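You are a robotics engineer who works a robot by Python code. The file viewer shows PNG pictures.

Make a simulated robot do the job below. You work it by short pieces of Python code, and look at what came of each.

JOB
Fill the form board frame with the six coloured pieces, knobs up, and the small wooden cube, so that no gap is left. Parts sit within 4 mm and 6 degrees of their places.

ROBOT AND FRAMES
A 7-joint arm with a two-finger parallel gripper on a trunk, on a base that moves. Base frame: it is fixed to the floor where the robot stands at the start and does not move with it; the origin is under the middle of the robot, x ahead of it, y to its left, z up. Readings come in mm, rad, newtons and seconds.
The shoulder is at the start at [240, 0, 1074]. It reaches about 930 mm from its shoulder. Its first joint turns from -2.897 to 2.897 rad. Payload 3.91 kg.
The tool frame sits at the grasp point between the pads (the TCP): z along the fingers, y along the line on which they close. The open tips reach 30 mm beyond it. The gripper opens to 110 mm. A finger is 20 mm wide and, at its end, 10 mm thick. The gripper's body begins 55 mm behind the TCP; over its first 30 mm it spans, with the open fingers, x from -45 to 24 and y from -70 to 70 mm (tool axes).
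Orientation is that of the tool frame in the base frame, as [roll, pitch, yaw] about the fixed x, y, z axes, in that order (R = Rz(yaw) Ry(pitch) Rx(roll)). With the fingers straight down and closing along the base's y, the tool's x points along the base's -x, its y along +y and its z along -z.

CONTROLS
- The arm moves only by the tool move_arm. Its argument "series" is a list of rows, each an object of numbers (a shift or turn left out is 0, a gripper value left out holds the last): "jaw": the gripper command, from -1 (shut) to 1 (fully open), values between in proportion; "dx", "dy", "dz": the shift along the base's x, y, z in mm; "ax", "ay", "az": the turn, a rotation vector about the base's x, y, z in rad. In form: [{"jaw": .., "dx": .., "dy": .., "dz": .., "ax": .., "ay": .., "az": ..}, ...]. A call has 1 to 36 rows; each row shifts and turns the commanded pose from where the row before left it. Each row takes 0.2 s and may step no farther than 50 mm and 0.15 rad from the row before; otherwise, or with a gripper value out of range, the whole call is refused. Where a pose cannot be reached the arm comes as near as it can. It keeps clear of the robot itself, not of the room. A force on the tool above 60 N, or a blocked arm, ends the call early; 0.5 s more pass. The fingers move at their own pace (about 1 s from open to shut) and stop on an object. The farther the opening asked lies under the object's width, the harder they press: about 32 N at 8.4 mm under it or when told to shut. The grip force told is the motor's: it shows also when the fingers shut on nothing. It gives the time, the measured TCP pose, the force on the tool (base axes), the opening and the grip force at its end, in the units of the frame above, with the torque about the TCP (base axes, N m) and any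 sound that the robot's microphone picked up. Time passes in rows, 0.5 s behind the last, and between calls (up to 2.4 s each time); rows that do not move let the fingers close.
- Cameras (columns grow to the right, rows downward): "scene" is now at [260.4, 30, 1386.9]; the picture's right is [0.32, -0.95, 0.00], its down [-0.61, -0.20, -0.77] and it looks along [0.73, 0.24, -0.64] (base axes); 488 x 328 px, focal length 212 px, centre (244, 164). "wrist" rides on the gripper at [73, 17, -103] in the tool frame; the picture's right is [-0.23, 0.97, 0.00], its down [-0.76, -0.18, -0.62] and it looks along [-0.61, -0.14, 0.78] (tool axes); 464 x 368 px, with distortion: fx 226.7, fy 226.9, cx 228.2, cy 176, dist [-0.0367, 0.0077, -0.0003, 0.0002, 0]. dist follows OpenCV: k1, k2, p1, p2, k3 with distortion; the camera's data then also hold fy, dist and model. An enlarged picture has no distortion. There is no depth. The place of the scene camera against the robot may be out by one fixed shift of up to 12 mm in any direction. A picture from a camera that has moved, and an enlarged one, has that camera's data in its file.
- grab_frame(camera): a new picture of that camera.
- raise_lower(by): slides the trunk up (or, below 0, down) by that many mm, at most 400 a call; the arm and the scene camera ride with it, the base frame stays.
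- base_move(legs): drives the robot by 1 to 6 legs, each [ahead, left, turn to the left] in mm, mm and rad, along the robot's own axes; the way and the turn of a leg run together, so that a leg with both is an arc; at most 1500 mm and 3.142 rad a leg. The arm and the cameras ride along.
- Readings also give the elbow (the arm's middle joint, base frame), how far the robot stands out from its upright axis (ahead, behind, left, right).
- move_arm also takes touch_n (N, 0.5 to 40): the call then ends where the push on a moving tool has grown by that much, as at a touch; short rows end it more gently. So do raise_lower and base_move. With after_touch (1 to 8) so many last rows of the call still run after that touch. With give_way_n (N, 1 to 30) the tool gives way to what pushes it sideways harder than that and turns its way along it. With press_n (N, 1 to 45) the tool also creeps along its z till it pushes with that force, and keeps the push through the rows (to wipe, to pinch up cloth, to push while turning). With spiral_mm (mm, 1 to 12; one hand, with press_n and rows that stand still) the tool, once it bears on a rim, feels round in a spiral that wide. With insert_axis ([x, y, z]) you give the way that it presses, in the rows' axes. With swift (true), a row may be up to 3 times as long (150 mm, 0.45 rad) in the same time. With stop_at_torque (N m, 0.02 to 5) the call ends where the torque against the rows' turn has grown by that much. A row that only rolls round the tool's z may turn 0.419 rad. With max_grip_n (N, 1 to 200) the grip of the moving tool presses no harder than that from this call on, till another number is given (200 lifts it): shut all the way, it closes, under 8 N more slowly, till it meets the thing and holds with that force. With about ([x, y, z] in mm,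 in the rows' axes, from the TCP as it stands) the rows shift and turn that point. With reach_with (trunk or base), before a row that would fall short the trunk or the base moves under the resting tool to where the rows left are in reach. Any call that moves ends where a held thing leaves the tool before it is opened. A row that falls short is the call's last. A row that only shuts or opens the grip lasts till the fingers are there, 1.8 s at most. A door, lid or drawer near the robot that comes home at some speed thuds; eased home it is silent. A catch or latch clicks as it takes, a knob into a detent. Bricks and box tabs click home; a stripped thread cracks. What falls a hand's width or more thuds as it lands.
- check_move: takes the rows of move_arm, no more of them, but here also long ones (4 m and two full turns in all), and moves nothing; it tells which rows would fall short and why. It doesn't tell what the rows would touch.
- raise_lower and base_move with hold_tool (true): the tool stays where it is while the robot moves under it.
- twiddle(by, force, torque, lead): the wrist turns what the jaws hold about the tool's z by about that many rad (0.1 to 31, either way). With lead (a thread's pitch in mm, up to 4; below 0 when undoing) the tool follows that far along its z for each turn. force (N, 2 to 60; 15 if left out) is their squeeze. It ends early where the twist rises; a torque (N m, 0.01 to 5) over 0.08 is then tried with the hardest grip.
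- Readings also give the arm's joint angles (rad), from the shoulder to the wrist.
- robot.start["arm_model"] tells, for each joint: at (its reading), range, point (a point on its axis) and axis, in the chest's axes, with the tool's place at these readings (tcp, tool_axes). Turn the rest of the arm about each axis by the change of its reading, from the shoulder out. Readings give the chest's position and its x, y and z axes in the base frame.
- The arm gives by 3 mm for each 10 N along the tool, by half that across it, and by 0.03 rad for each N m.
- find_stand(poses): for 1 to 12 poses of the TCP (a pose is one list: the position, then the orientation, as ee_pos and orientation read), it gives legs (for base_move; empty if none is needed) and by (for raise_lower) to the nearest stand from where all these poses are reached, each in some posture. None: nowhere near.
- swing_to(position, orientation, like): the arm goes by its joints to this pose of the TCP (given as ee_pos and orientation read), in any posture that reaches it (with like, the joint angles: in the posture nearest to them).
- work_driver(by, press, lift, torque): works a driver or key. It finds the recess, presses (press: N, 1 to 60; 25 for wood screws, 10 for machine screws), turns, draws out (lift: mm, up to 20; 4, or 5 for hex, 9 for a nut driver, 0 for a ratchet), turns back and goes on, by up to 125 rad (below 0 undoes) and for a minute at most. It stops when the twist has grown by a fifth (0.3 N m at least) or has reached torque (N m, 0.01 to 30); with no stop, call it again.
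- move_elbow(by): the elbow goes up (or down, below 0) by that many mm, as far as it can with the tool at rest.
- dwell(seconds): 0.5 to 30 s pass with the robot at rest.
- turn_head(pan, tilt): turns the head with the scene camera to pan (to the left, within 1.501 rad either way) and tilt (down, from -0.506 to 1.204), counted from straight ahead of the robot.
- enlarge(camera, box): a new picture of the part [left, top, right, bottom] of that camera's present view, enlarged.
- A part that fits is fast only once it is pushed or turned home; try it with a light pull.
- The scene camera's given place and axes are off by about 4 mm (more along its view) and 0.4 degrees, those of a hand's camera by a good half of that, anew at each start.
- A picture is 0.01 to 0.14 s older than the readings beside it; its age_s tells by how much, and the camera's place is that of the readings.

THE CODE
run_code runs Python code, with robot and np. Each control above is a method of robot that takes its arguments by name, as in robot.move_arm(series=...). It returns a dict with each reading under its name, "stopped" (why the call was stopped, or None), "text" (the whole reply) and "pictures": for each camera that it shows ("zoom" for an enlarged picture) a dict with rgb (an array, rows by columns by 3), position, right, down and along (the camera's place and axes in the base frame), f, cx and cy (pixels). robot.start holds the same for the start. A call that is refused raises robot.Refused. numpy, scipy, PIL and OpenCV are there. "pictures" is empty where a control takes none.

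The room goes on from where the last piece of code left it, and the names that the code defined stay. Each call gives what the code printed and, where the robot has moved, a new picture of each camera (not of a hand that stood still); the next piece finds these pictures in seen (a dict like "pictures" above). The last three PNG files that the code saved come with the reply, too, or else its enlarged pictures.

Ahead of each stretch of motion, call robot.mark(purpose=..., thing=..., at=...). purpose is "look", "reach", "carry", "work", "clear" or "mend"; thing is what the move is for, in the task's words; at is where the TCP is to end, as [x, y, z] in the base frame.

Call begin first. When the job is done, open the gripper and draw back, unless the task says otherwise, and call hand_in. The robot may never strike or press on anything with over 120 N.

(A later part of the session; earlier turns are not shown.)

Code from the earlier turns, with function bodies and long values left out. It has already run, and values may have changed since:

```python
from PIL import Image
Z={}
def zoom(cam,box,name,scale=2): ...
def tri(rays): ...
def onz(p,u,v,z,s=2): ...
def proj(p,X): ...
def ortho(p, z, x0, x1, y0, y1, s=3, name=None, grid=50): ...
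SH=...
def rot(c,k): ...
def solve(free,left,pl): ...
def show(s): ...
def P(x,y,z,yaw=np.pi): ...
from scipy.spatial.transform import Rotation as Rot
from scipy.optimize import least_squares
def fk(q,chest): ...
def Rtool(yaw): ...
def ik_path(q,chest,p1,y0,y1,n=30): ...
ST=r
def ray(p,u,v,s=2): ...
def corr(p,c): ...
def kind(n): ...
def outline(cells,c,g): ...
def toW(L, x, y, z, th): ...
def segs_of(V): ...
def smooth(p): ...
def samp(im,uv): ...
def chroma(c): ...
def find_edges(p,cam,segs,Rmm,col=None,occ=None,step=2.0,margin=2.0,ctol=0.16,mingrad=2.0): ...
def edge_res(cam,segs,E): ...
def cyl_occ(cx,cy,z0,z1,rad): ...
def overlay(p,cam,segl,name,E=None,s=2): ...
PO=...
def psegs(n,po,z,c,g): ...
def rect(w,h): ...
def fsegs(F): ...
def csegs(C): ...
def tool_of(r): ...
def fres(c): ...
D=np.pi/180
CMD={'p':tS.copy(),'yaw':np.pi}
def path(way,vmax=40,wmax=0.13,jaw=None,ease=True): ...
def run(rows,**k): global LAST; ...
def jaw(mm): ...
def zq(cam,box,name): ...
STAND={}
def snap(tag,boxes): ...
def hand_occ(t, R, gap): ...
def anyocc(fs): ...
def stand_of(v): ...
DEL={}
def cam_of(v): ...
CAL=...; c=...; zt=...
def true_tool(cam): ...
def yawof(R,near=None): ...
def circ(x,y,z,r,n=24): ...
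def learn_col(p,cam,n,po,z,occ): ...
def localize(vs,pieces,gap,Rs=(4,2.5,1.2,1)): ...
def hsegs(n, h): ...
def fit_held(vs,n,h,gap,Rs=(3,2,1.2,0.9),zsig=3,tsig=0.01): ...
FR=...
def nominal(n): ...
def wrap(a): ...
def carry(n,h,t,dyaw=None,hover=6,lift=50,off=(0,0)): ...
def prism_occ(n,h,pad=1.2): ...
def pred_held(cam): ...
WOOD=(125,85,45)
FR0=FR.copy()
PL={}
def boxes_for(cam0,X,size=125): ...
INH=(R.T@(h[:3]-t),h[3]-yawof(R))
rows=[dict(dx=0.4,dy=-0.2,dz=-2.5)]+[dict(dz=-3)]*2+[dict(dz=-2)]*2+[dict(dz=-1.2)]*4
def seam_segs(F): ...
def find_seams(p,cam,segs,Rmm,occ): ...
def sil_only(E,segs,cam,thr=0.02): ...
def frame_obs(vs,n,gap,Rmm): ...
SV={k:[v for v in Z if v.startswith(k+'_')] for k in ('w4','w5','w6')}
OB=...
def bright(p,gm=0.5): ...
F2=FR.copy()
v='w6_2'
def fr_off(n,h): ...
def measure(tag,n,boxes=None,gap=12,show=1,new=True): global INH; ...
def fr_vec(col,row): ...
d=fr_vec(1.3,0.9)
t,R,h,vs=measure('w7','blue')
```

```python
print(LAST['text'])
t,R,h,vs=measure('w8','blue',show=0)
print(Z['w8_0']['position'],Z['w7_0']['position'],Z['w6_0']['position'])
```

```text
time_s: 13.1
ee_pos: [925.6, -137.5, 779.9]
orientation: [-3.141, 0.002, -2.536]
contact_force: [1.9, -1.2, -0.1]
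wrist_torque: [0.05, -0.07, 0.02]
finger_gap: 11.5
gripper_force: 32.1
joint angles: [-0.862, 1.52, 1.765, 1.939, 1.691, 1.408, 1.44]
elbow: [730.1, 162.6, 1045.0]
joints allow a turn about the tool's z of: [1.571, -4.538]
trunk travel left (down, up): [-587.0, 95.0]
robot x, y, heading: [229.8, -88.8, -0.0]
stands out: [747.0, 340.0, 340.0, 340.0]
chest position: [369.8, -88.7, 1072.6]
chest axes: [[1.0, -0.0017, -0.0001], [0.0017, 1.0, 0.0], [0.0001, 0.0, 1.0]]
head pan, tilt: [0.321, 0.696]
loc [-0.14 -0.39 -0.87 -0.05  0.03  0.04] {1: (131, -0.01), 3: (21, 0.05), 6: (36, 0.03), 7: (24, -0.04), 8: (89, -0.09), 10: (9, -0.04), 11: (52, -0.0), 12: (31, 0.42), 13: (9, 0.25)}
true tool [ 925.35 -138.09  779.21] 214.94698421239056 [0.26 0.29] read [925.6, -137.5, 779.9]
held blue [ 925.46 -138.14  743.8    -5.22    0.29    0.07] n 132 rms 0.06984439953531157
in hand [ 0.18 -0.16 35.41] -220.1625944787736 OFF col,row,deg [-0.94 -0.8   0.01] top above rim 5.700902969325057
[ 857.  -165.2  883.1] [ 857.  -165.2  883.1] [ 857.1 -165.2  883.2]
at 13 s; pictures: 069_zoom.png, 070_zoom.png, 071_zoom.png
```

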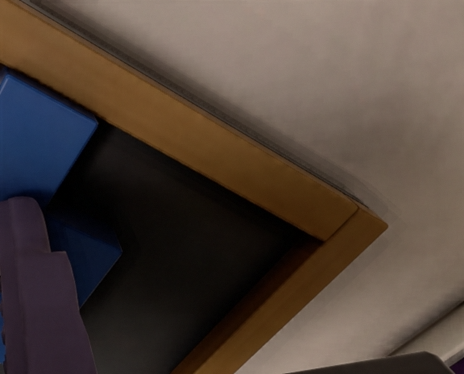

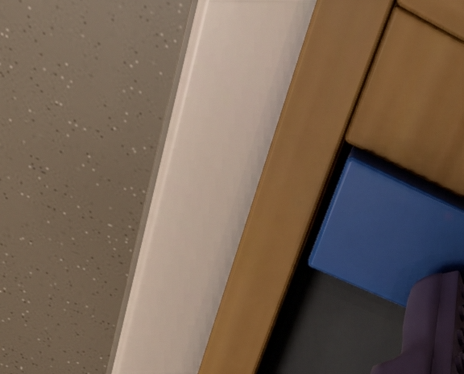

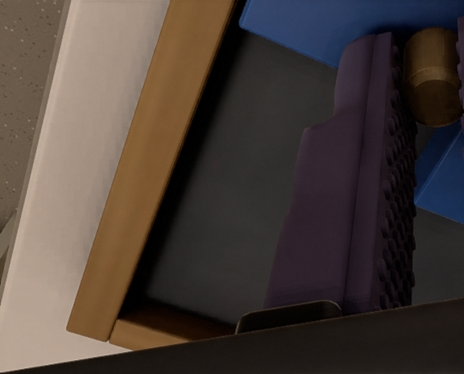

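```python
LAST=robot.dwell(seconds=0.6);print(LAST['text'])
t,R,h,vs=measure('w9','blue',show=1)
```

```text
time_s: 13.7
ee_pos: [925.5, -137.5, 779.9]
orientation: [-3.141, 0.003, -2.536]
contact_force: [2.6, 1.0, 0.5]
mean force: [2.32, 0.69, 0.01]
wrist_torque: [-0.01, -0.13, 0.0]
finger_gap: 11.5
gripper_force: 31.6
joint angles: [-0.862, 1.522, 1.765, 1.939, 1.693, 1.407, 1.438]
elbow: [730.1, 162.6, 1045.0]
trunk travel left (down, up): [-587.0, 95.0]
robot x, y, heading: [229.9, -88.8, -0.0]
stands out: [747.0, 340.0, 340.0, 340.0]
chest position: [369.9, -88.6, 1072.6]
chest axes: [[1.0, -0.0017, -0.0001], [0.0017, 1.0, 0.0], [0.0001, 0.0, 1.0]]
head pan, tilt: [0.321, 0.696]
loc [ 0.42 -0.87  0.   -0.09  0.16  0.05] {1: (131, -0.02), 3: (21, 0.06), 6: (36, 0.03), 7: (24, -0.08), 8: (89, -0.1), 10: (9, -0.04), 11: (52, 0.0), 12: (32, 0.42), 13: (9, 0.27)}
true tool [ 925.27 -138.13  779.3 ] 214.96667623388933 [0.3  0.31] read [925.5, -137.5, 779.9]
held blue [ 925.38 -138.16  743.89   -5.24    0.16   -0.03] n 131 rms 0.06259069768644447
in hand [ 0.19 -0.14 35.4 ] -220.2102693847412 OFF col,row,deg [-0.91 -0.87 -0.02] top above rim 5.794878124943693
at 14 s; pictures: scene, wrist, ovw9_0.png
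```

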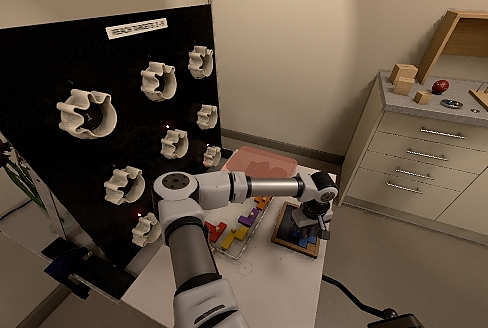

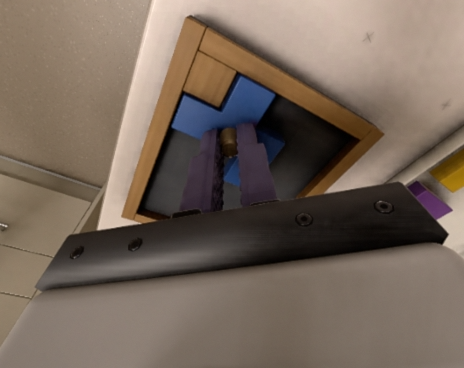

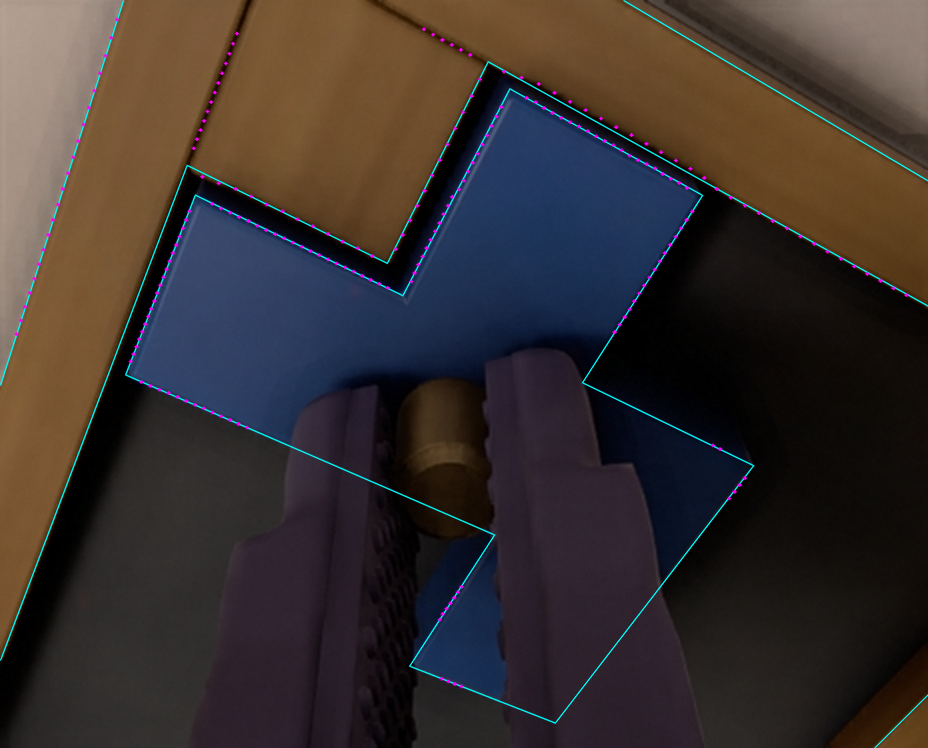

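```python
d=fr_vec(1.1,1.2)
r=run([dict(dx=d[0],dy=d[1]),{}])
t,R,h,vs=measure('w10','blue')
```

```text
t 14.2 stop None pos [ 926.5 -139.5  779.9] err [-1.37  0.95  0.1 ] rot err deg [ 0.19 -0.01 -0.3 ] F [-0.5, 0.6, -0.2] T [0.05, 0.03, 0.0] gap 11.5 31.9 elbow [733.8, 159.0, 1047.9] q [-0.855, 1.522, 1.763, 1.934, 1.688, 1.41, 1.44]
loc [ 1.57  0.82  0.33 -0.08  0.19 -0.01] {1: (135, -0.01), 3: (21, 0.06), 6: (35, -0.0), 7: (24, -0.01), 8: (87, -0.08), 10: (9, -0.01), 11: (54, 0.01), 12: (31, 0.38), 13: (9, 0.35)}
true tool [ 925.57 -139.21  779.31] 214.87748611509716 [0.06 0.32] read [926.5, -139.5, 779.9]
held blue [ 925.55 -139.24  743.87   -5.25    0.36    0.18] n 132 rms 0.08176347913015732
in hand [ 0.18 -0.15 35.44] -220.1279320558045 OFF col,row,deg [ 0.14 -0.61 -0.03] top above rim 5.776712836497836
at 14 s; pictures: scene, wrist, ovw10_0.png
```

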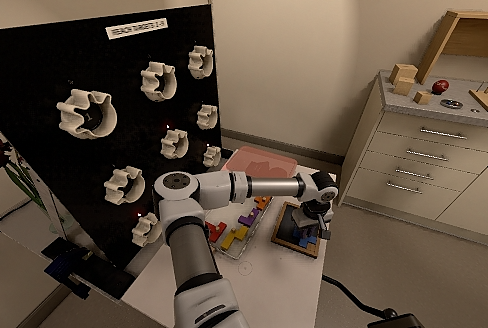

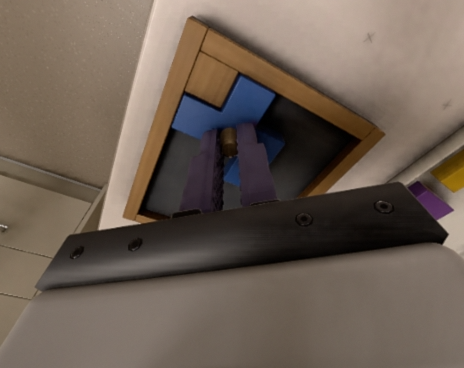

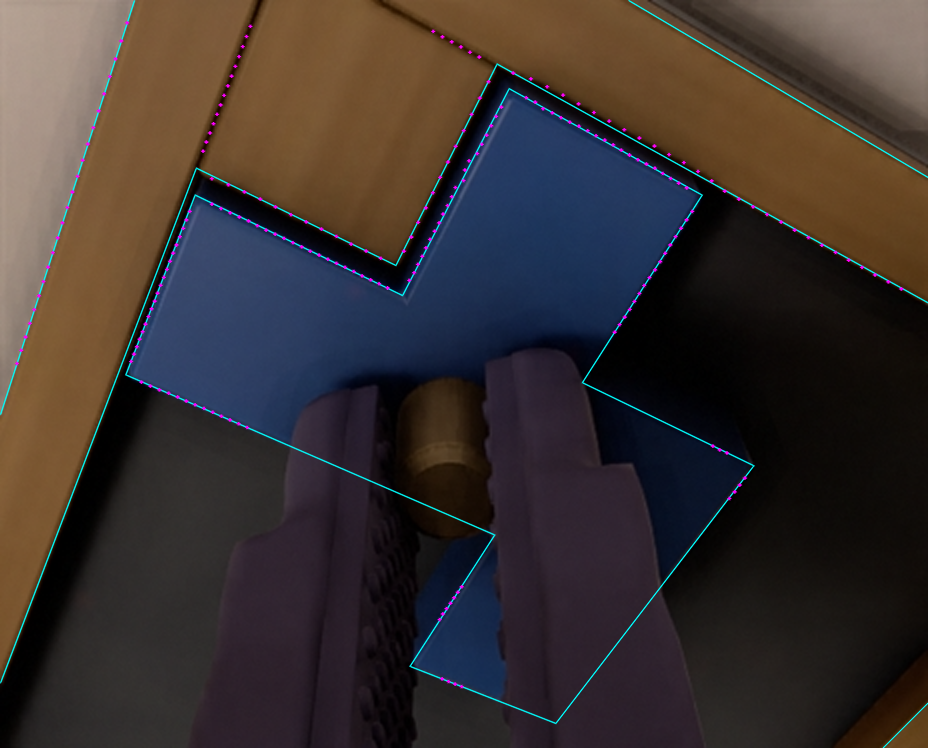

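```python
d=fr_vec(0.3,1.0)
r=run([dict(dx=d[0],dy=d[1]),{}])
t,R,h,vs=measure('w11','blue')
```

```text
t 14.8 stop None pos [ 927.3 -140.4  780.7] err [-1.54  0.44  0.9 ] rot err deg [ 0.19 -0.01 -0.24] F [-0.1, 0.8, 0.4] T [-0.01, 0.01, -0.01] gap 11.5 31.9 elbow [736.6, 159.9, 1048.3] q [-0.852, 1.522, 1.763, 1.927, 1.686, 1.41, 1.443]
loc [ 0.97  0.28 -1.21 -0.05  0.23  0.16] {1: (136, 0.01), 3: (22, 0.05), 6: (34, -0.09), 7: (24, 0.07), 8: (89, 0.03), 10: (9, 0.01), 11: (52, 0.03), 12: (26, 0.19), 13: (9, 0.35)}
true tool [ 927.02 -139.95  779.52] 214.83668477374783 [-0.04  0.47] read [927.3, -140.4, 780.7]
held blue [ 927.01 -139.87  744.     -5.31    0.5     0.32] n 133 rms 0.0927993914906606
in hand [ 0.11 -0.18 35.52] -220.1502026706302 OFF col,row,deg [ 0.64  0.91 -0.09] top above rim 5.906295979723836
at 15 s; pictures: scene, wrist, ovw11_0.png
```

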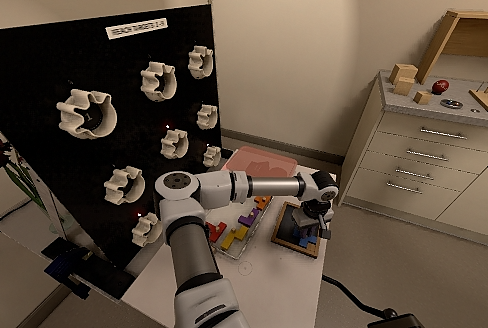

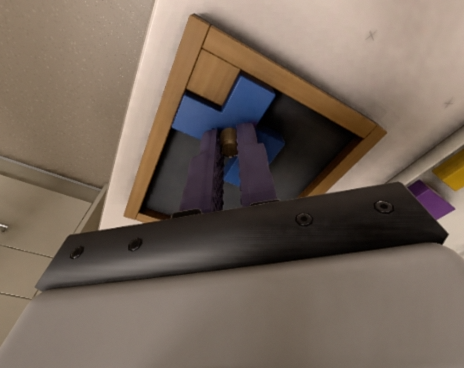

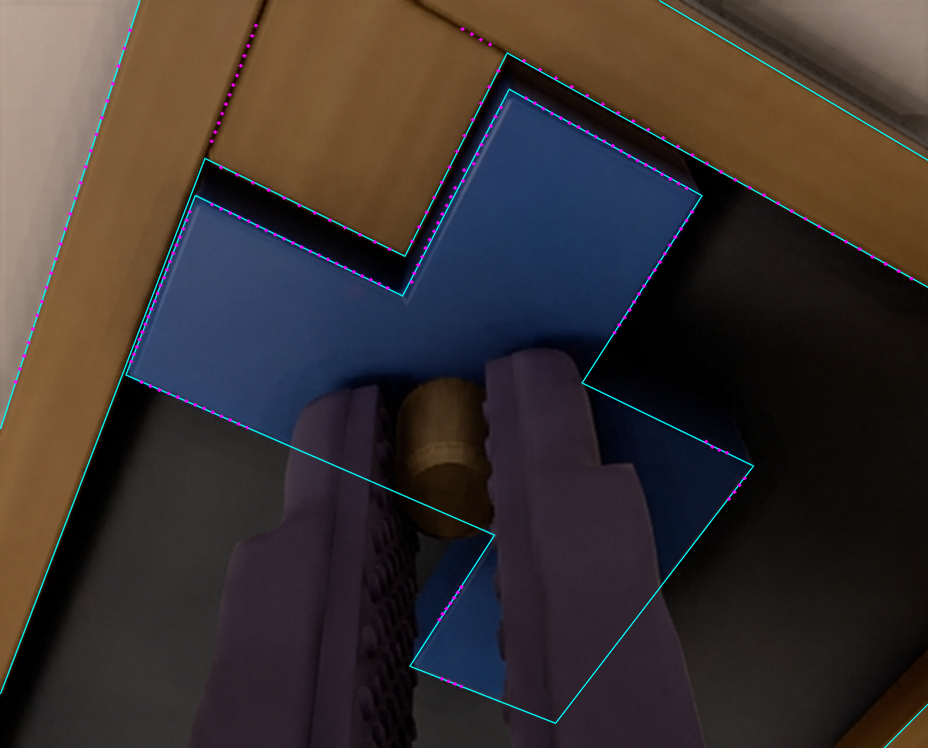

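```python
p0=corr(robot.start['pictures']['scene'],CAL['s']);p1=corr(ST['pictures']['scene'],CAL['s'])
cL=cam_of('sL') if False else corr(Z['sL'],CAL['s'])
Z['sR']['x']=0
pR=corr(Z['sR'],CAL['s'])
zoom('scene',[215,135,310,205],'box',2);pb=corr(Z['box'],CAL['s'])
Image.fromarray(Z['sR']['rgb'][0:70,95:230]).resize((135*7,70*7),Image.LANCZOS).save('box0.png')
```

```text
Traceback (most recent call last):
  File "code32", line 2, in <module>
    p0=corr(robot.start['pictures']['scene'],CAL['s']);p1=corr(ST['pictures']['scene'],CAL['s'])
                                                               ~~~~~~~~~~~~~~^^^^^^^^^
KeyError: 'scene'
at 15 s; pictures: none, as the robot has not moved
```

```python
pR=corr(Z['sR'],CAL['s'])
zoom('scene',[215,135,310,205],'box',2);pb=corr(Z['box'],CAL['s'])
Image.fromarray(Z['sR']['rgb'][0:70,95:230]).resize((135*7,70*7),Image.LANCZOS).save('box0.png')
```

```text
box {'position': array([ 491. ,  -58.9, 1384.9]), 'right': array([ 0.31, -0.95,  0.  ]), 'down': array([-0.61, -0.2 , -0.77]), 'along': array([ 0.73,  0.24, -0.64]), 'f': 995.0, 'cx': 157.3, 'cy': 135.9, 'age_s': 0.135} (328, 488, 3)
at 15 s; pictures: box.png, box0.png
```

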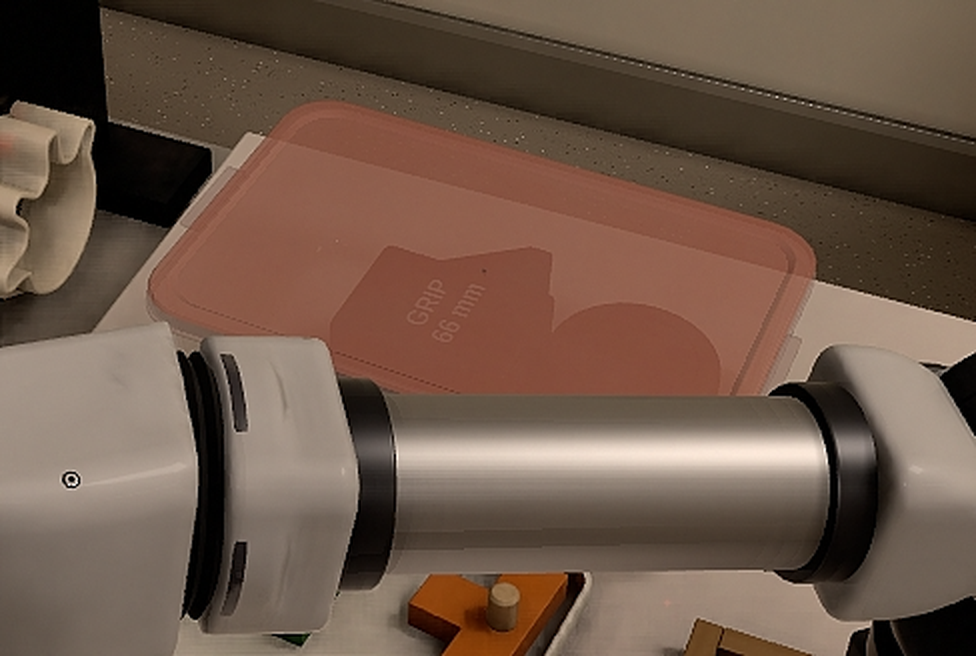

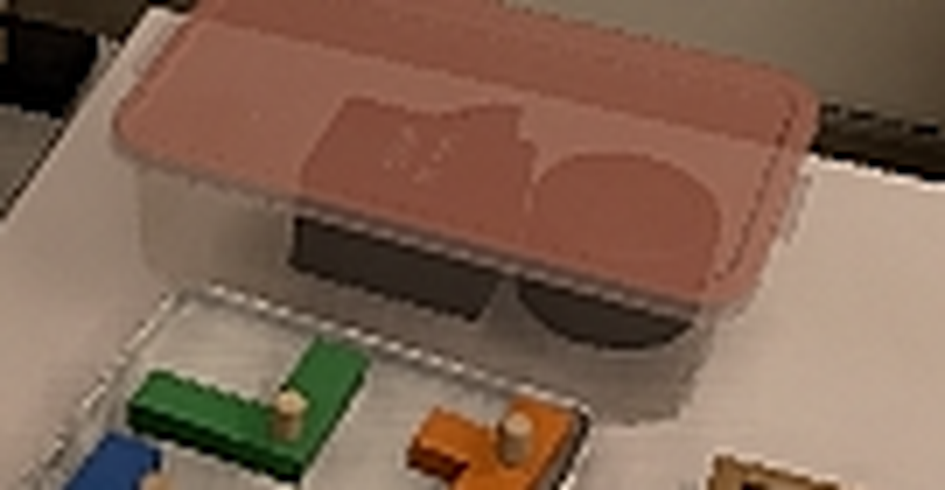

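```python
def r0(u,v): return ray(pR,95+u/7,v/7,1)
print('near left',tri([r0(116,135),ray(pb,152,298)]))
print('far right',tri([r0(808,85),ray(pb,805,238)]))
print('near right',tri([r0(725,305),ray(cam_of('tray1'),855,85)]))
print('bottom near right',[o+d*(720-o[2])/d[2] for o,d in [r0(660,425),r0(160,285)]])
```

```text
near left (array([1123.09,  216.66,  792.86]), [0.565218887955722, 0.5652188879555777])
far right (array([1255.01,  -60.66,  795.72]), [1.0630877093993603, 1.0630877093992634])
near right (array([1091.63,  -41.23,  787.29]), [2.1964240608616077, 2.1964240608615837])
bottom near right [array([1094.84,  -27.22,  720.  ]), array([1121.26,  192.17,  720.  ])]
at 15 s; pictures: none, as the robot has not moved
```

```python
PL['blue']=h.copy()
BIAS=np.array([-0.9,0.3,0.0])
def release(n,mm=28):
    robot.mark(purpose='clear',thing=n+' piece' if n!='cube' else 'small wooden cube',at=[float(a) for a in CMD['p']+[0,0,30]])
    return run([{'jaw':jaw(mm)},dict(dz=8),dict(dz=22)])
def reach(n,xy,z,yaw,open_mm=32,zc=822):
    p0=CMD['p'].copy();p1=np.array([xy[0],xy[1],z])-BIAS;y0=CMD['yaw']
    u=(p1-p0)*[1,1,0];u/=np.linalg.norm(u)
    way=[(np.r_[(p0+u*25)[:2],zc],y0+(yaw-y0)*0.08),(np.r_[(p1-u*25)[:2],zc],y0+(yaw-y0)*0.93),(np.r_[p1[:2],z+38],yaw),(p1+[0,0,12],yaw)]
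    robot.mark(purpose='reach',thing=n+' piece' if n!='cube' else 'small wooden cube',at=[float(a) for a in p1])
    rows=path(way,vmax=32,jaw=jaw(open_mm))
    return rows+[dict(dz=-8),dict(dz=-4),{}]
r=release('blue')
rows=reach('green',PO['green'][:2],zt+34,335*D)
print(len(rows),robot.check_move(series=rows)['text'])
r=run(rows+[{'jaw':-1}])
```

```text
t 16.4 stop None pos [ 928.7 -140.3  811.7] err [-0.14  0.54  1.9 ] rot err deg [ 0.19 -0.01 -0.24] F [-0.7, 0.6, -0.7] T [0.0, -0.02, -0.03] gap 28.5 0.0 elbow [734.6, 158.7, 1063.5] q [-0.857, 1.564, 1.712, 1.944, 1.63, 1.445, 1.442]
22 every row is in reach
t 21.6 stop None pos [1019.6  114.8  770.8] err [-2.97 -1.36  0.63] rot err deg [-0.15 -0.25 -0.1 ] F [0.1, 0.3, 0.7] T [0.05, -0.01, 0.03] gap 11.3 32.4 elbow [677.9, 206.4, 1036.3] q [-1.063, 1.473, 1.724, 1.405, 1.642, 1.398, 0.08]
at 22 s; pictures: scene, wrist
```

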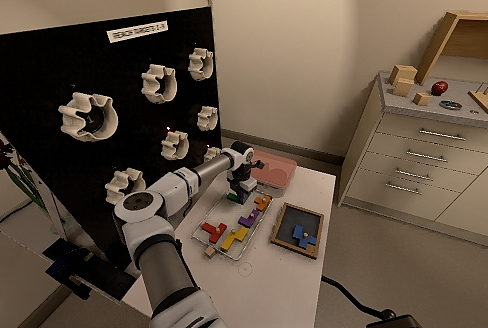

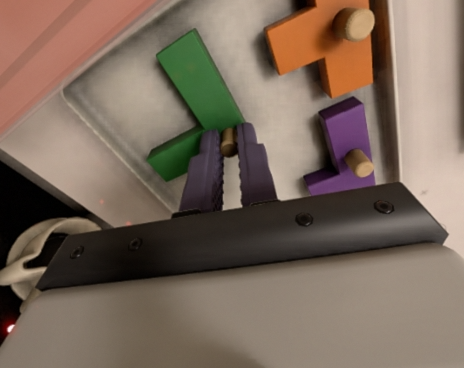

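```python
def grasp_measure(tag,n,others,boxes):
    global INH
    vs=snap(tag,boxes)
    if others: localize(vs,others,12)
    t,R=true_tool(cam_of(vs[0]));print('true tool',t,yawof(R)/D,R[:2,2]/D,'read',LAST['ee_pos'],'true-CMD',t-CMD['p'])
    h,Eh=fit_held(vs[:1],n,[*PO[n][:2],zt,PO[n][2],0,0],12,Rs=(4,2.5,1.2,0.9))
    overlay(Z[vs[0]],cam_of(vs[0]),hsegs(n,h),'ov',Eh[vs[0]])
    INH=(R.T@(h[:3]-t),h[3]-yawof(R));print('in hand',INH[0],INH[1]/D)
    return t,R,h
t,R,h=grasp_measure('w12','green',['orange','purple'],[[110,20,290,190],[255,0,390,110],[290,85,400,200]])
```

```text
loc w12 [ 0.41  2.74  0.39 -0.07  0.22  0.01] n 185 rms 0.1385004853658544
true tool [1020.81  115.01  770.95] 335.06805282029393 [ 0.08 -0.34] read [1019.6, 114.8, 770.8] true-CMD [-1.76 -1.16  0.78]
held green [1021.68  113.89  738.73   -9.18   -0.39    0.36] n 156 rms 0.09417551031097039
in hand [ 1.14  0.49 32.23] -344.2528248759097
at 22 s; pictures: ov.png
```

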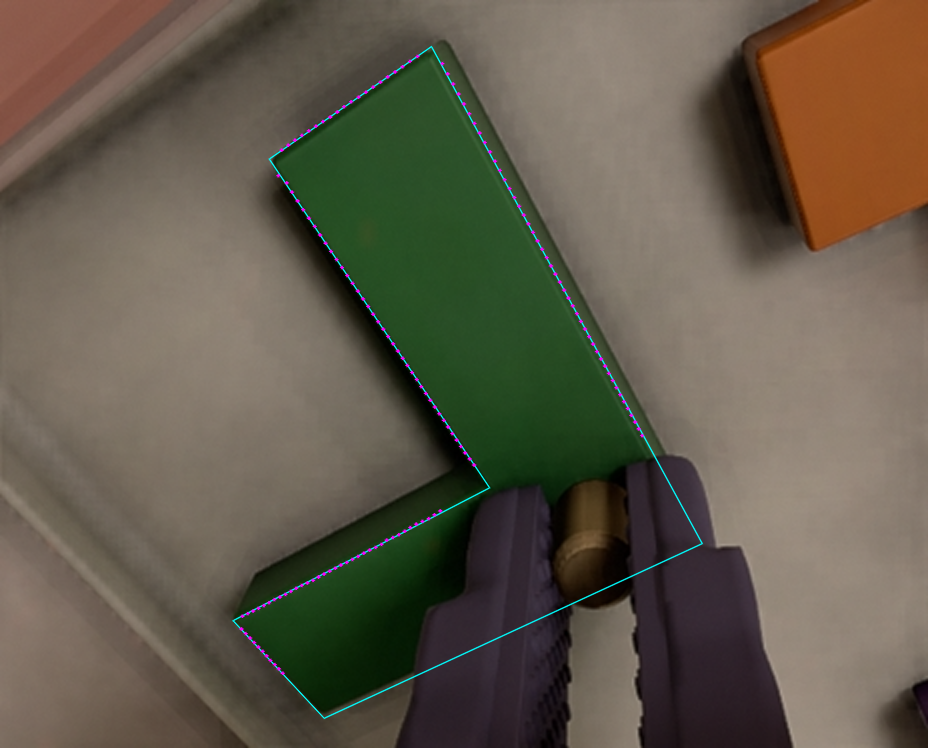

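```python
def sil_segs(V,T,r,campos,Rm=None,org=None,both=True):
    """V: CCW top outline (world, sharp corners, before tilt, relative to org). returns segs, kinds (0 top silhouette,1 bottom silhouette)"""
    Rm=np.eye(3) if Rm is None else Rm;org=np.zeros(3) if org is None else org
    o=Rm.T@(campos-org);A=V;B=np.roll(V,-1,0);e=B-A;e/=np.linalg.norm(e,axis=1)[:,None];n=np.c_[e[:,1],-e[:,0],0*e[:,0]];z=np.array([0,0,1.])
    a=((o-A)*n).sum(1);b=o[2]-A[:,2];vis=a>0
    L=np.hypot(a,b);mn=b/L;mz=-a/L
    off=(r*(mn-1))[:,None]*n+np.where(vis,-T+r+r*mz,-r+r*mz)[:,None]*z
    A2=(A+off)@Rm.T+org;B2=(B+off)@Rm.T+org
    return list(zip(A2,B2)),vis
GEO=dict(c=25.56,g=0.35,r=0.9,T=14.5)
def piece_sil(n,h,campos,G=None):
    G=G or GEO
    if n=='cube': V=toW(rect(G['cw'],G['cw']),0,0,0,h[3]);T=G['cw']
    else: V=toW(outline(SH[n],G['c'],G['g']),0,0,0,h[3]);T=G['T']
    return sil_segs(V,T,G['r'],campos,Rot.from_rotvec([h[4],h[5],0]).as_matrix(),np.array(h[:3]))
def gam(p):
    if 'gm' not in p:
        q=dict(p);q['rgb']=(255*(p['rgb']/255.)**0.6);q.pop('sm',None);smooth(q);p['gm']=q
    return p['gm']
def self_occ(n,h):
    f=prism_occ(n,h,-1.3);return f
def piece_obs(v,n,h,Rmm,occ):
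    cm=cam_of(v);sg,vis=piece_sil(n,h,cm['position'])
    oc=anyocc([occ,self_occ(n,h)]+([cyl_occ(h[0],h[1],h[2],h[2]+19,8)] if n!='cube' else []))
    E=find_edges(gam(Z[v]),cm,sg,Rmm,None,oc,step=1.2,margin=2.5,mingrad=1.5)
    return E,vis
HS={('w2',n):np.array([*PO[n][:2],zt+0.3,PO[n][2],0,0]) for n in PO}
vsets={'w2':(['w2_0','w2_1','w2_2','w2_3'],['blue','purple','orange','green','red'],32),'w3':(['w3_0','w3_1','w3_2','w3_3'],['purple','orange','green','red'],12),'w12':(['w12_0','w12_1','w12_2'],['orange','purple'],12)}
PN=['blue','purple','orange','green','red']
for Rmm in (1.2,0.8,0.6):
    OB={}
    for k,(vs_,ns,gp) in vsets.items():
        ho=hand_occ(*true_tool(cam_of(vs_[0])),gp)
        for v in vs_:
            for n in ns:
                hh=HS['w2',n];oth=[prism_occ(m,HS['w2',m],0.5) for m in PO if m!=n and np.linalg.norm(HS['w2',m][:2]-hh[:2])<100]
                OB[v,n]=piece_obs(v,n,hh,Rmm,anyocc([ho]+oth))
    def unpack(x):
        G=dict(c=GEO['c'],g=x[0],r=x[1],T=x[2]);H={n:np.array([x[4+3*i],x[5+3*i],x[3],x[6+3*i],0,0]) for i,n in enumerate(PN)}
        return G,H,dict(zip(vsets,x[19:].reshape(-1,6)))
    def res(x):
        G,H,dl=unpack(x);out=[]
        cams={v:corr(Z[v],CAL['w']+dl[stand_of(v)]) for k in vsets for v in vsets[k][0]}
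        for (v,n),(E,vis) in OB.items():
            if len(E): out.append(edge_res(cams[v],piece_sil(n,H[n],cams[v]['position'],G)[0],E)/np.where(vis[E[:,0].astype(int)],0.3,0.12))
        for d in dl.values(): out+=[d[:3]/1,d[3:]/0.002]
        return np.concatenate(out)
    x0=np.r_[GEO['g'],GEO['r'],GEO['T'],HS['w2','blue'][2],np.ravel([HS['w2',n][[0,1,3]] for n in PN]),np.ravel([DEL[k] for k in vsets])]
    s=least_squares(res,x0,loss='cauchy',x_scale='jac',max_nfev=25);G,H,dl=unpack(s.x);GEO.update(G);DEL.update(dl)
    for n in PN: HS['w2',n]=H[n]
    print(GEO,H['blue'][2],len(s.fun),np.median(np.abs(s.fun)))
for k in vsets: print(k,DEL[k]*[1,1,1,57,57,57],true_tool(cam_of(k+'_0'))[0],STAND[k][0])
for n in PN: print(n,H[n]*[1,1,1,57.3,1,1])
for v in ['w2_0','w3_1','w12_1']:
    ns=vsets[stand_of(v)][1]
    overlay(bright(Z[v],0.6),cam_of(v),sum([piece_sil(n,H[n],cam_of(v)['position'])[0] for n in ns],[]),'ov'+v,np.vstack([OB[v,n][0] for n in ns]))
```

```text
{'c': 25.56, 'g': np.float64(0.20966289463816698), 'r': np.float64(3.955902743845902), 'T': np.float64(18.373316541576237)} 737.7935404772625 1860 0.28033371948175195
{'c': 25.56, 'g': np.float64(0.18926061673720995), 'r': np.float64(1.8860272944088745), 'T': np.float64(15.260900263841593)} 735.6797766080243 1208 0.21517826428240913
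{'c': 25.56, 'g': np.float64(0.19619207128692712), 'r': np.float64(3.16529845675844), 'T': np.float64(16.786257443114717)} 737.1099430389706 1657 0.32737025653455054
w2 [-0.42  1.82  1.11 -0.03  0.    0.15] [961.24 155.45 810.31] [961.3 155.1 811.6]
w3 [ 0.11  0.08 -0.58 -0.14 -0.03 -0.  ] [959.17 155.24 772.02] [959.5 155.7 772.7]
w12 [ 0.22  0.2   0.81 -0.32  0.04 -0.06] [1022.19  114.68  769.37] [1019.6  114.8  770.8]
blue [959.84 155.29 737.11 -10.55   0.     0.  ]
purple [955.05  53.36 737.11 -10.63   0.     0.  ]
orange [1038.09   28.36  737.11  -14.45    0.      0.  ]
green [1023.88  117.35  737.11  -10.54    0.      0.  ]
red [860.59 147.98 737.11 -10.67   0.     0.  ]
at 22 s; pictures: ovw2_0.png, ovw3_1.png, ovw12_1.png
```

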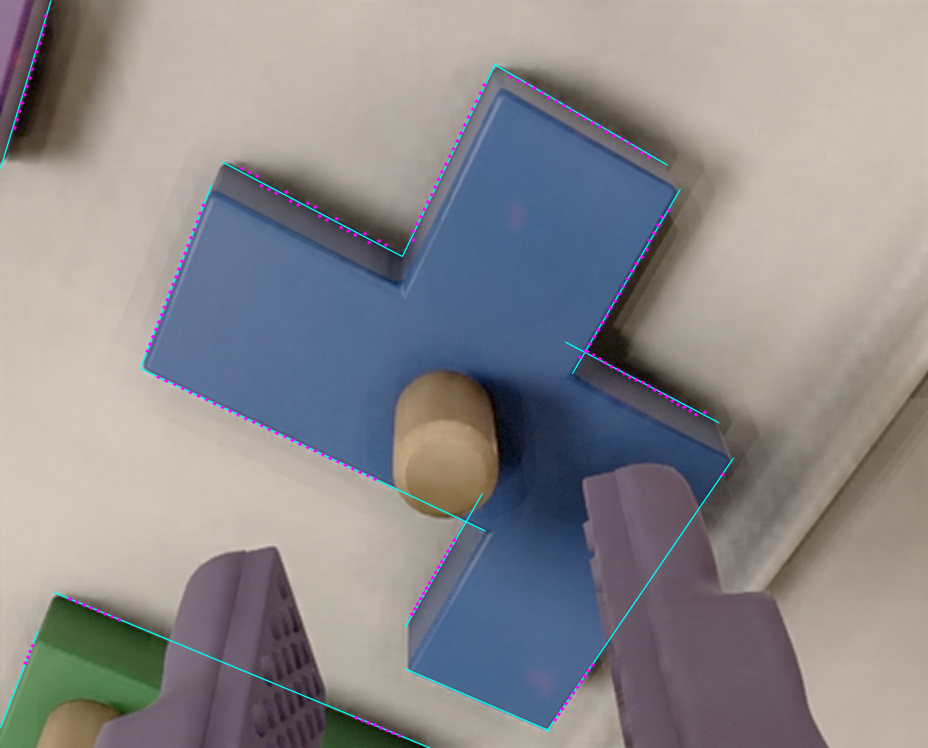

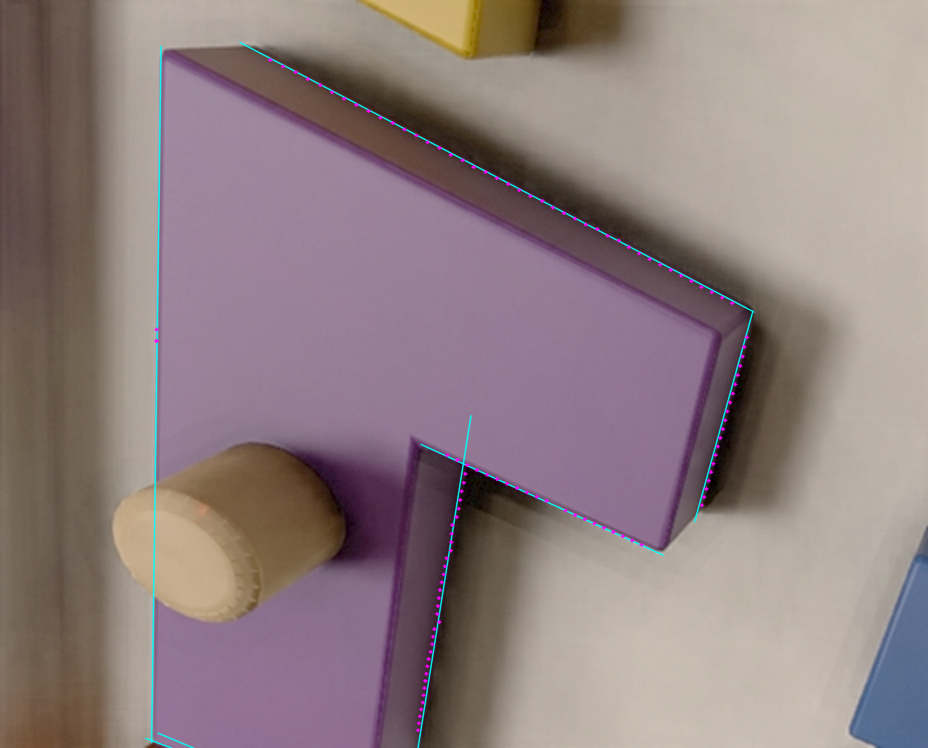

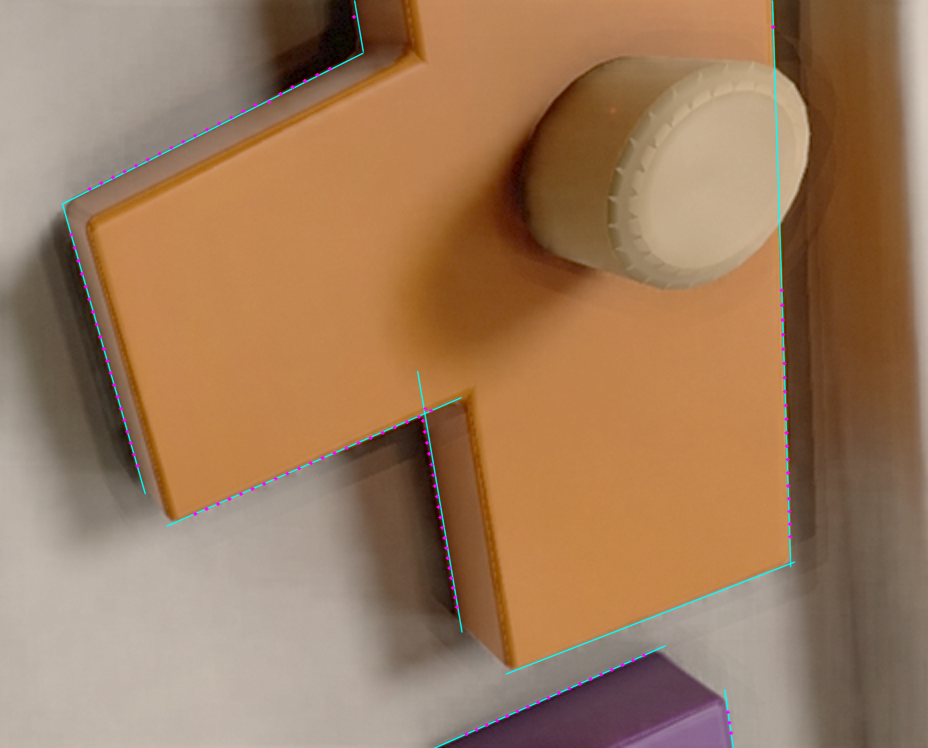

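```python
def self_occ(n,h):
    cells=SH[n];er=np.array([np.cos(h[3]),np.sin(h[3])]);ec=np.array([er[1],-er[0]]);A=np.array([[*ec,0],[*er,0],[0,0,1]])
    B=np.array([([(i-.5)*c-0.5,(j-.5)*c-0.5,-4],[(i+.5)*c+0.5,(j+.5)*c+0.5,0]) for i,j in cells])
    def f(o,x):
        if x[2]>h[2]-6: return False
        # where the ray crosses the top plane
        s=(h[2]-x[2])/(o[2]-x[2]);q=A@(x+s*(o-x)-h[:3]);q2=A@(x+0.5*s*(o-x)-h[:3])
        for i,j in cells:
            if abs(q[0]-i*c)<c/2-GEO['g']-0.05 and abs(q[1]-j*c)<c/2-GEO['g']-0.05: return True
        return False
    return f
GEO.update(g=0.3,r=1.0,T=14.5)
for n in PN: HS['w2',n][2]-=0.9
for Rmm in (1.0,0.8,0.6,0.6):
    OB={}
    for k,(vs_,ns,gp) in vsets.items():
        ho=hand_occ(*true_tool(cam_of(vs_[0])),gp)
        for v in vs_:
            for n in ns:
                hh=HS['w2',n];oth=[prism_occ(m,HS['w2',m],0.5) for m in PN if m!=n and np.linalg.norm(HS['w2',m][:2]-hh[:2])<100]
                OB[v,n]=piece_obs(v,n,hh,Rmm,anyocc([ho]+oth))
    def unpack(x):
        G=dict(c=GEO['c'],g=x[0],r=1.0,T=x[2]);H={n:np.array([x[4+3*i],x[5+3*i],x[3],x[6+3*i],0,0]) for i,n in enumerate(PN)}
        return G,H,dict(zip(vsets,x[19:].reshape(-1,6)))
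    x0=np.r_[GEO['g'],GEO['r'],GEO['T'],HS['w2','blue'][2],np.ravel([HS['w2',n][[0,1,3]] for n in PN]),np.ravel([DEL[k] for k in vsets])]
    s=least_squares(lambda x:np.r_[res(x),x[1]-1],x0,loss='soft_l1',x_scale='jac',max_nfev=25);G,H,dl=unpack(s.x);GEO.update(G);DEL.update(dl)
    for n in PN: HS['w2',n]=H[n]
    print(GEO,H['blue'][2],len(s.fun),np.median(np.abs(s.fun)))
for k in vsets: print(k,DEL[k]*[1,1,1,57,57,57],true_tool(cam_of(k+'_0'))[0],STAND[k][0])
for n in PN: print(n,H[n]*[1,1,1,57.3,1,1])
for (v,n),(E,vis) in OB.items():
    if len(E)>20:
        rr=edge_res(cam_of(v),piece_sil(n,H[n],cam_of(v)['position'])[0],E)
        print(v,n,{('b' if vis[int(e)] else 't')+str(int(e)):round(float(np.median(rr[E[:,0]==e])),2) for e in np.unique(E[:,0])})
for v in ['w2_0','w3_1','w12_1']:
    ns=vsets[stand_of(v)][1]
    overlay(bright(Z[v],0.6),cam_of(v),sum([piece_sil(n,H[n],cam_of(v)['position'])[0] for n in ns],[]),'ov'+v,np.vstack([OB[v,n][0] for n in ns]))
```

```text
{'c': 25.56, 'g': np.float64(0.38743692965866017), 'r': 1.0, 'T': np.float64(14.53233954506848)} 736.0585369894428 1982 0.32454237431384725
{'c': 25.56, 'g': np.float64(0.3695545796692805), 'r': 1.0, 'T': np.float64(14.58454543143797)} 735.9897250436645 1983 0.3084937413178703
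{'c': 25.56, 'g': np.float64(0.3598945185630453), 'r': 1.0, 'T': np.float64(14.664294407083359)} 735.9303506342874 1978 0.2765098146403026
{'c': 25.56, 'g': np.float64(0.35873561356596895), 'r': 1.0, 'T': np.float64(14.696896056479021)} 735.9150419545217 1973 0.2636470722554623
w2 [-0.44  1.5   1.12  0.01  0.02  0.14] [960.93 155.37 810.06] [961.3 155.1 811.6]
w3 [-0.1  -0.27 -0.66 -0.13  0.04  0.02] [958.85 155.09 771.84] [959.5 155.7 772.7]
w12 [ 0.18  0.52  0.77 -0.25  0.04 -0.03] [1022.13  114.78  769.52] [1019.6  114.8  770.8]
blue [959.3  155.11 735.92 -10.58   0.     0.  ]
purple [954.68  53.47 735.92 -10.5    0.     0.  ]
orange [1038.05   28.41  735.92  -14.36    0.      0.  ]
green [1023.59  117.11  735.92  -10.55    0.      0.  ]
red [860.32 147.74 735.92 -10.58   0.     0.  ]
w2_0 blue {'b0': 0.21, 't1': 0.0, 'b2': 0.27, 'b3': -0.05, 'b4': -0.22, 't5': 0.0, 't6': -0.01, 'b7': 0.02, 't8': -0.0, 't9': -0.03}
w2_1 blue {'b4': -0.29, 't5': 0.02, 't6': -0.01}
w2_1 purple {'b0': 0.24, 't1': 0.01, 't2': -0.02, 'b3': 0.25, 't4': 0.07, 'b5': -0.07}
w2_2 blue {'b3': -0.08, 'b4': -0.34, 't5': -0.04, 't6': 0.03, 'b7': 0.04, 't8': 0.03}
w2_2 purple {'t1': -0.03, 't2': 0.01, 'b3': 0.42, 't4': 0.02}
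w2_2 orange {'b0': -0.22, 'b1': -0.06, 'b2': 0.21, 't3': 0.0, 't4': -0.03, 'b5': -0.11, 't6': 0.03, 'b7': 0.04}
w2_2 green {'b0': -0.04, 't1': 0.04, 't4': -0.04, 't5': 0.01}
w2_3 blue {'b0': 0.31, 't1': -0.01, 'b2': 0.36, 'b3': -0.05, 'b4': -0.21}
w2_3 red {'t0': -0.13, 't3': -0.1, 't4': -0.01, 't5': -0.09, 'b6': -0.05, 't7': 0.01}
w3_1 purple {'b0': 0.24, 't1': 0.0, 'b3': 0.12, 't4': 0.07, 'b5': -0.12}
w3_2 purple {'t1': 0.01, 't2': -0.03, 'b3': -0.35}
w3_2 orange {'b0': -0.25, 'b1': 0.0, 't3': -0.01, 't4': -0.02, 'b5': -0.16, 't6': 0.05, 'b7': 0.06}
w3_2 green {'b0': -0.05, 't1': 0.0}
w3_3 red {'t0': -0.06, 't3': -0.11, 't4': 0.0, 't5': -0.07, 'b6': -0.07, 't7': -0.02}
w12_0 orange {'t0': -0.0, 'b6': -0.09, 'b7': 0.04}
w12_1 orange {'t0': -0.01, 'b1': -0.07, 't2': -0.0, 't3': 0.0, 'b5': -0.07, 'b6': -0.14, 'b7': -0.05}
w12_2 purple {'t1': 0.01, 'b2': 0.01, 'b3': 0.16, 'b4': -0.0, 'b5': -0.32}
at 22 s; pictures: ovw2_0.png, ovw3_1.png, ovw12_1.png
```

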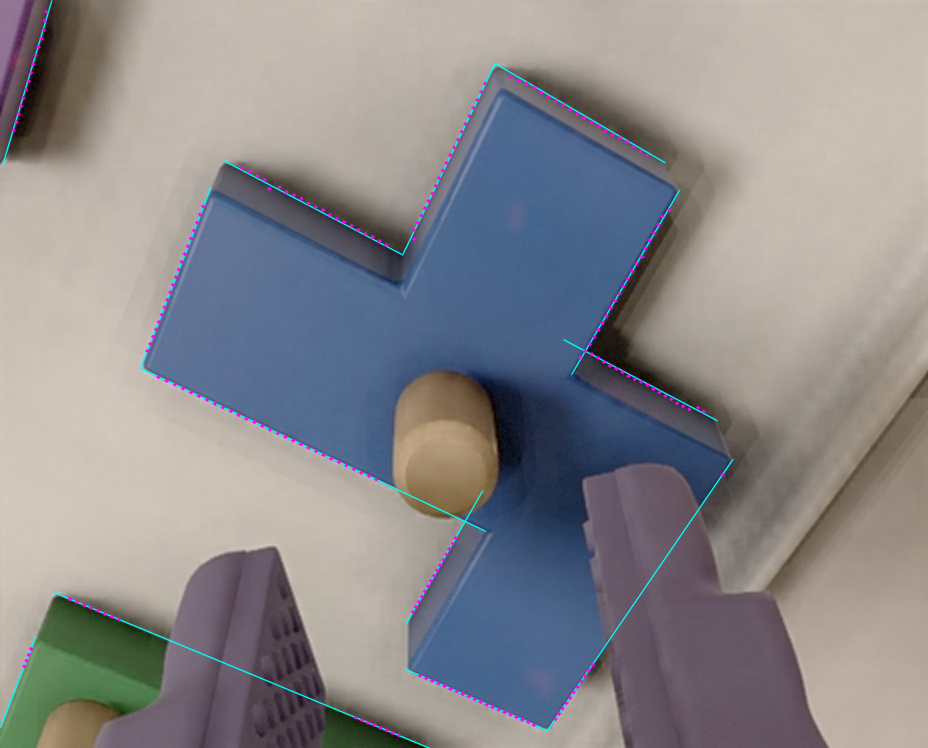

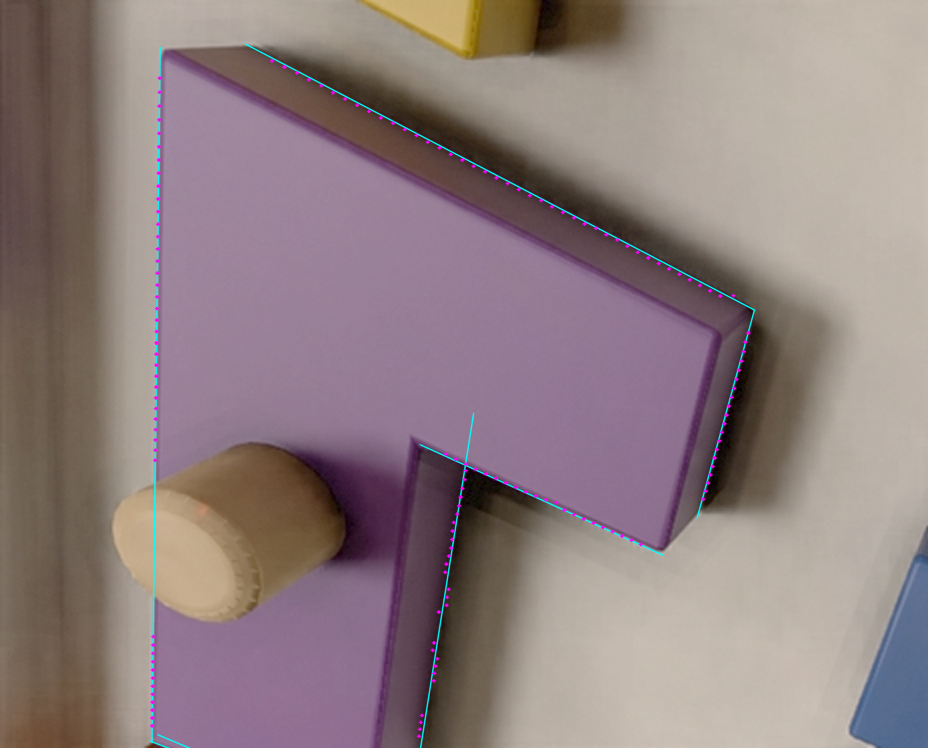

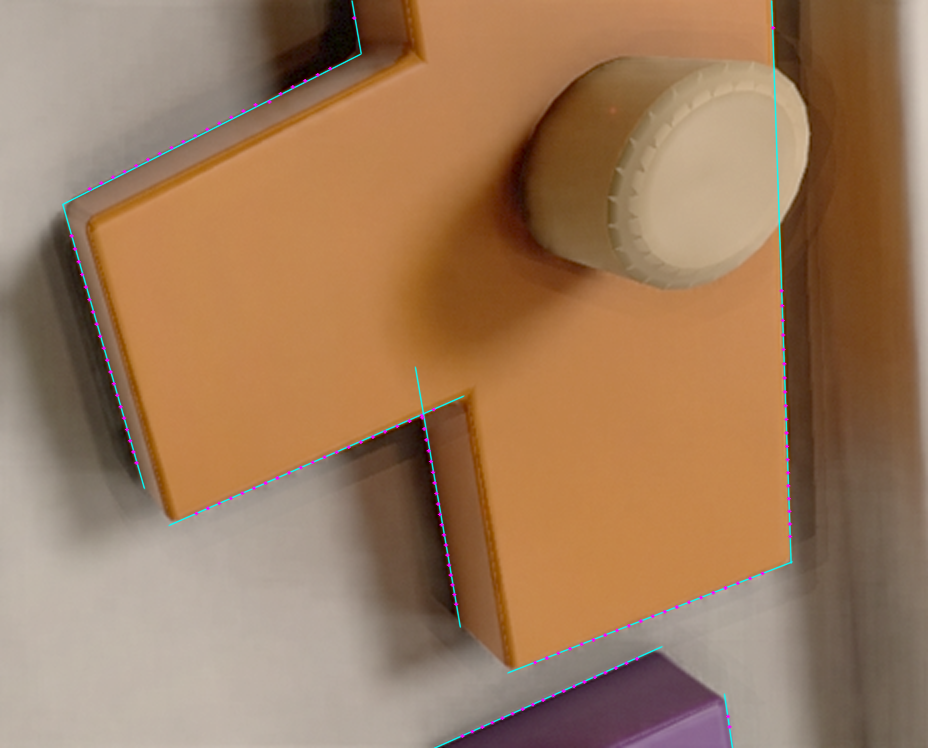

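```python
ZT=735.92;c=GEO['c']
for n in PN: PO[n]=list(HS['w2',n][[0,1,3]])
PO['yellow']=[PO['yellow'][0]+1.6,PO['yellow'][1]+0.7,PO['yellow'][2]]
HT={n:np.array([*PO[n][:2],ZT,PO[n][2],0,0]) for n in PO}
def Rh(h): return Rot.from_rotvec([h[4],h[5],0]).as_matrix()@Rot.from_rotvec([0,0,h[3]]).as_matrix()
def h_from(p,Rw):
    z=Rw[:,2];tv=np.array([-z[1],z[0],0]);Ry=Rot.from_rotvec(tv).as_matrix().T@Rw
    return np.array([*p,np.arctan2(Ry[1,0],Ry[0,0]),tv[0],tv[1]])
def to_hand(h,cam): t,R=true_tool(cam);return R.T@(h[:3]-t),R.T@Rh(h)
def from_hand(IH,cam,d=np.zeros(6)):
    t,R=true_tool(cam);return h_from(t+R@(IH[0]+d[:3]),R@Rot.from_rotvec(d[3:]).as_matrix()@IH[1])
def pres(cam,n,h,O,sb=0.35):
    E,vis=O
    if len(E)==0: return np.zeros(0)
    return edge_res(cam,piece_sil(n,h,cam['position'])[0],E)/np.where(vis[E[:,0].astype(int)],sb,0.12)
def edge_report(v,n,h,O):
    E,vis=O
    if len(E)==0: return {}
    rr=edge_res(cam_of(v),piece_sil(n,h,cam_of(v)['position'])[0],E)
    return {('b' if vis[int(e)] else 't')+str(int(e)):(int((E[:,0]==e).sum()),round(float(np.median(rr[E[:,0]==e])),2)) for e in np.unique(E[:,0])}
def fit_rest(vs,n,h,gap=12,Rs=(1.5,0.8,0.6,0.6)):
    h=np.array(h,float);ho=hand_occ(*true_tool(cam_of(vs[0])),gap);h0=h.copy()
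    for Rmm in Rs:
        O={v:piece_obs(v,n,h,Rmm,ho) for v in vs};cams={v:cam_of(v) for v in vs}
        s=least_squares(lambda x:np.concatenate([pres(cams[v],n,x,O[v]) for v in vs]+[[(x[2]-h0[2])/0.15],x[4:]/0.001]),h,loss='soft_l1',x_scale='jac');h=s.x
    print('rest',n,h*[1,1,1,1/D,1/D,1/D],edge_report(vs[0],n,h,O[vs[0]]))
    return h,O
h,O=fit_rest(['w12_0'],'green',[1024.2,115.2,ZT,-9.2*D,0,0],Rs=(2,1.2,0.8,0.6))
IH=to_hand(h,cam_of('w12_0'));IHS={'green':IH};print(IH[0])
overlay(bright(Z['w12_0'],0.6),cam_of('w12_0'),piece_sil('green',h,cam_of('w12_0')['position'])[0],'ov',O['w12_0'][0])
hg=h.copy()
hb,O=fit_rest(['w3_0'],'blue',[959,155.3,ZT,-9.8*D,0,0]);IHS['blue']=to_hand(hb,cam_of('w3_0'));print(IHS['blue'][0])
```

```text
rest green [1022.7   114.64  736.07   -9.7     0.01   -0.01] {'b1': (52, -0.04), 'b2': (20, 0.02), 't3': (41, -0.01), 'b4': (40, 0.0), 't5': (20, -0.02)}
[ 0.54 -0.15 33.45]
rest blue [959.26 155.22 735.85 -10.14   0.03  -0.  ] {'b0': (15, -0.1), 't1': (19, -0.0), 'b2': (20, 0.29), 'b3': (21, -0.06), 'b4': (21, -0.2), 't5': (20, -0.0), 't6': (13, 0.01), 'b7': (1, -0.01), 't8': (4, 0.01), 't9': (4, -0.25)}
[-0.34 -0.28 35.99]
at 22 s; pictures: ov.png
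```

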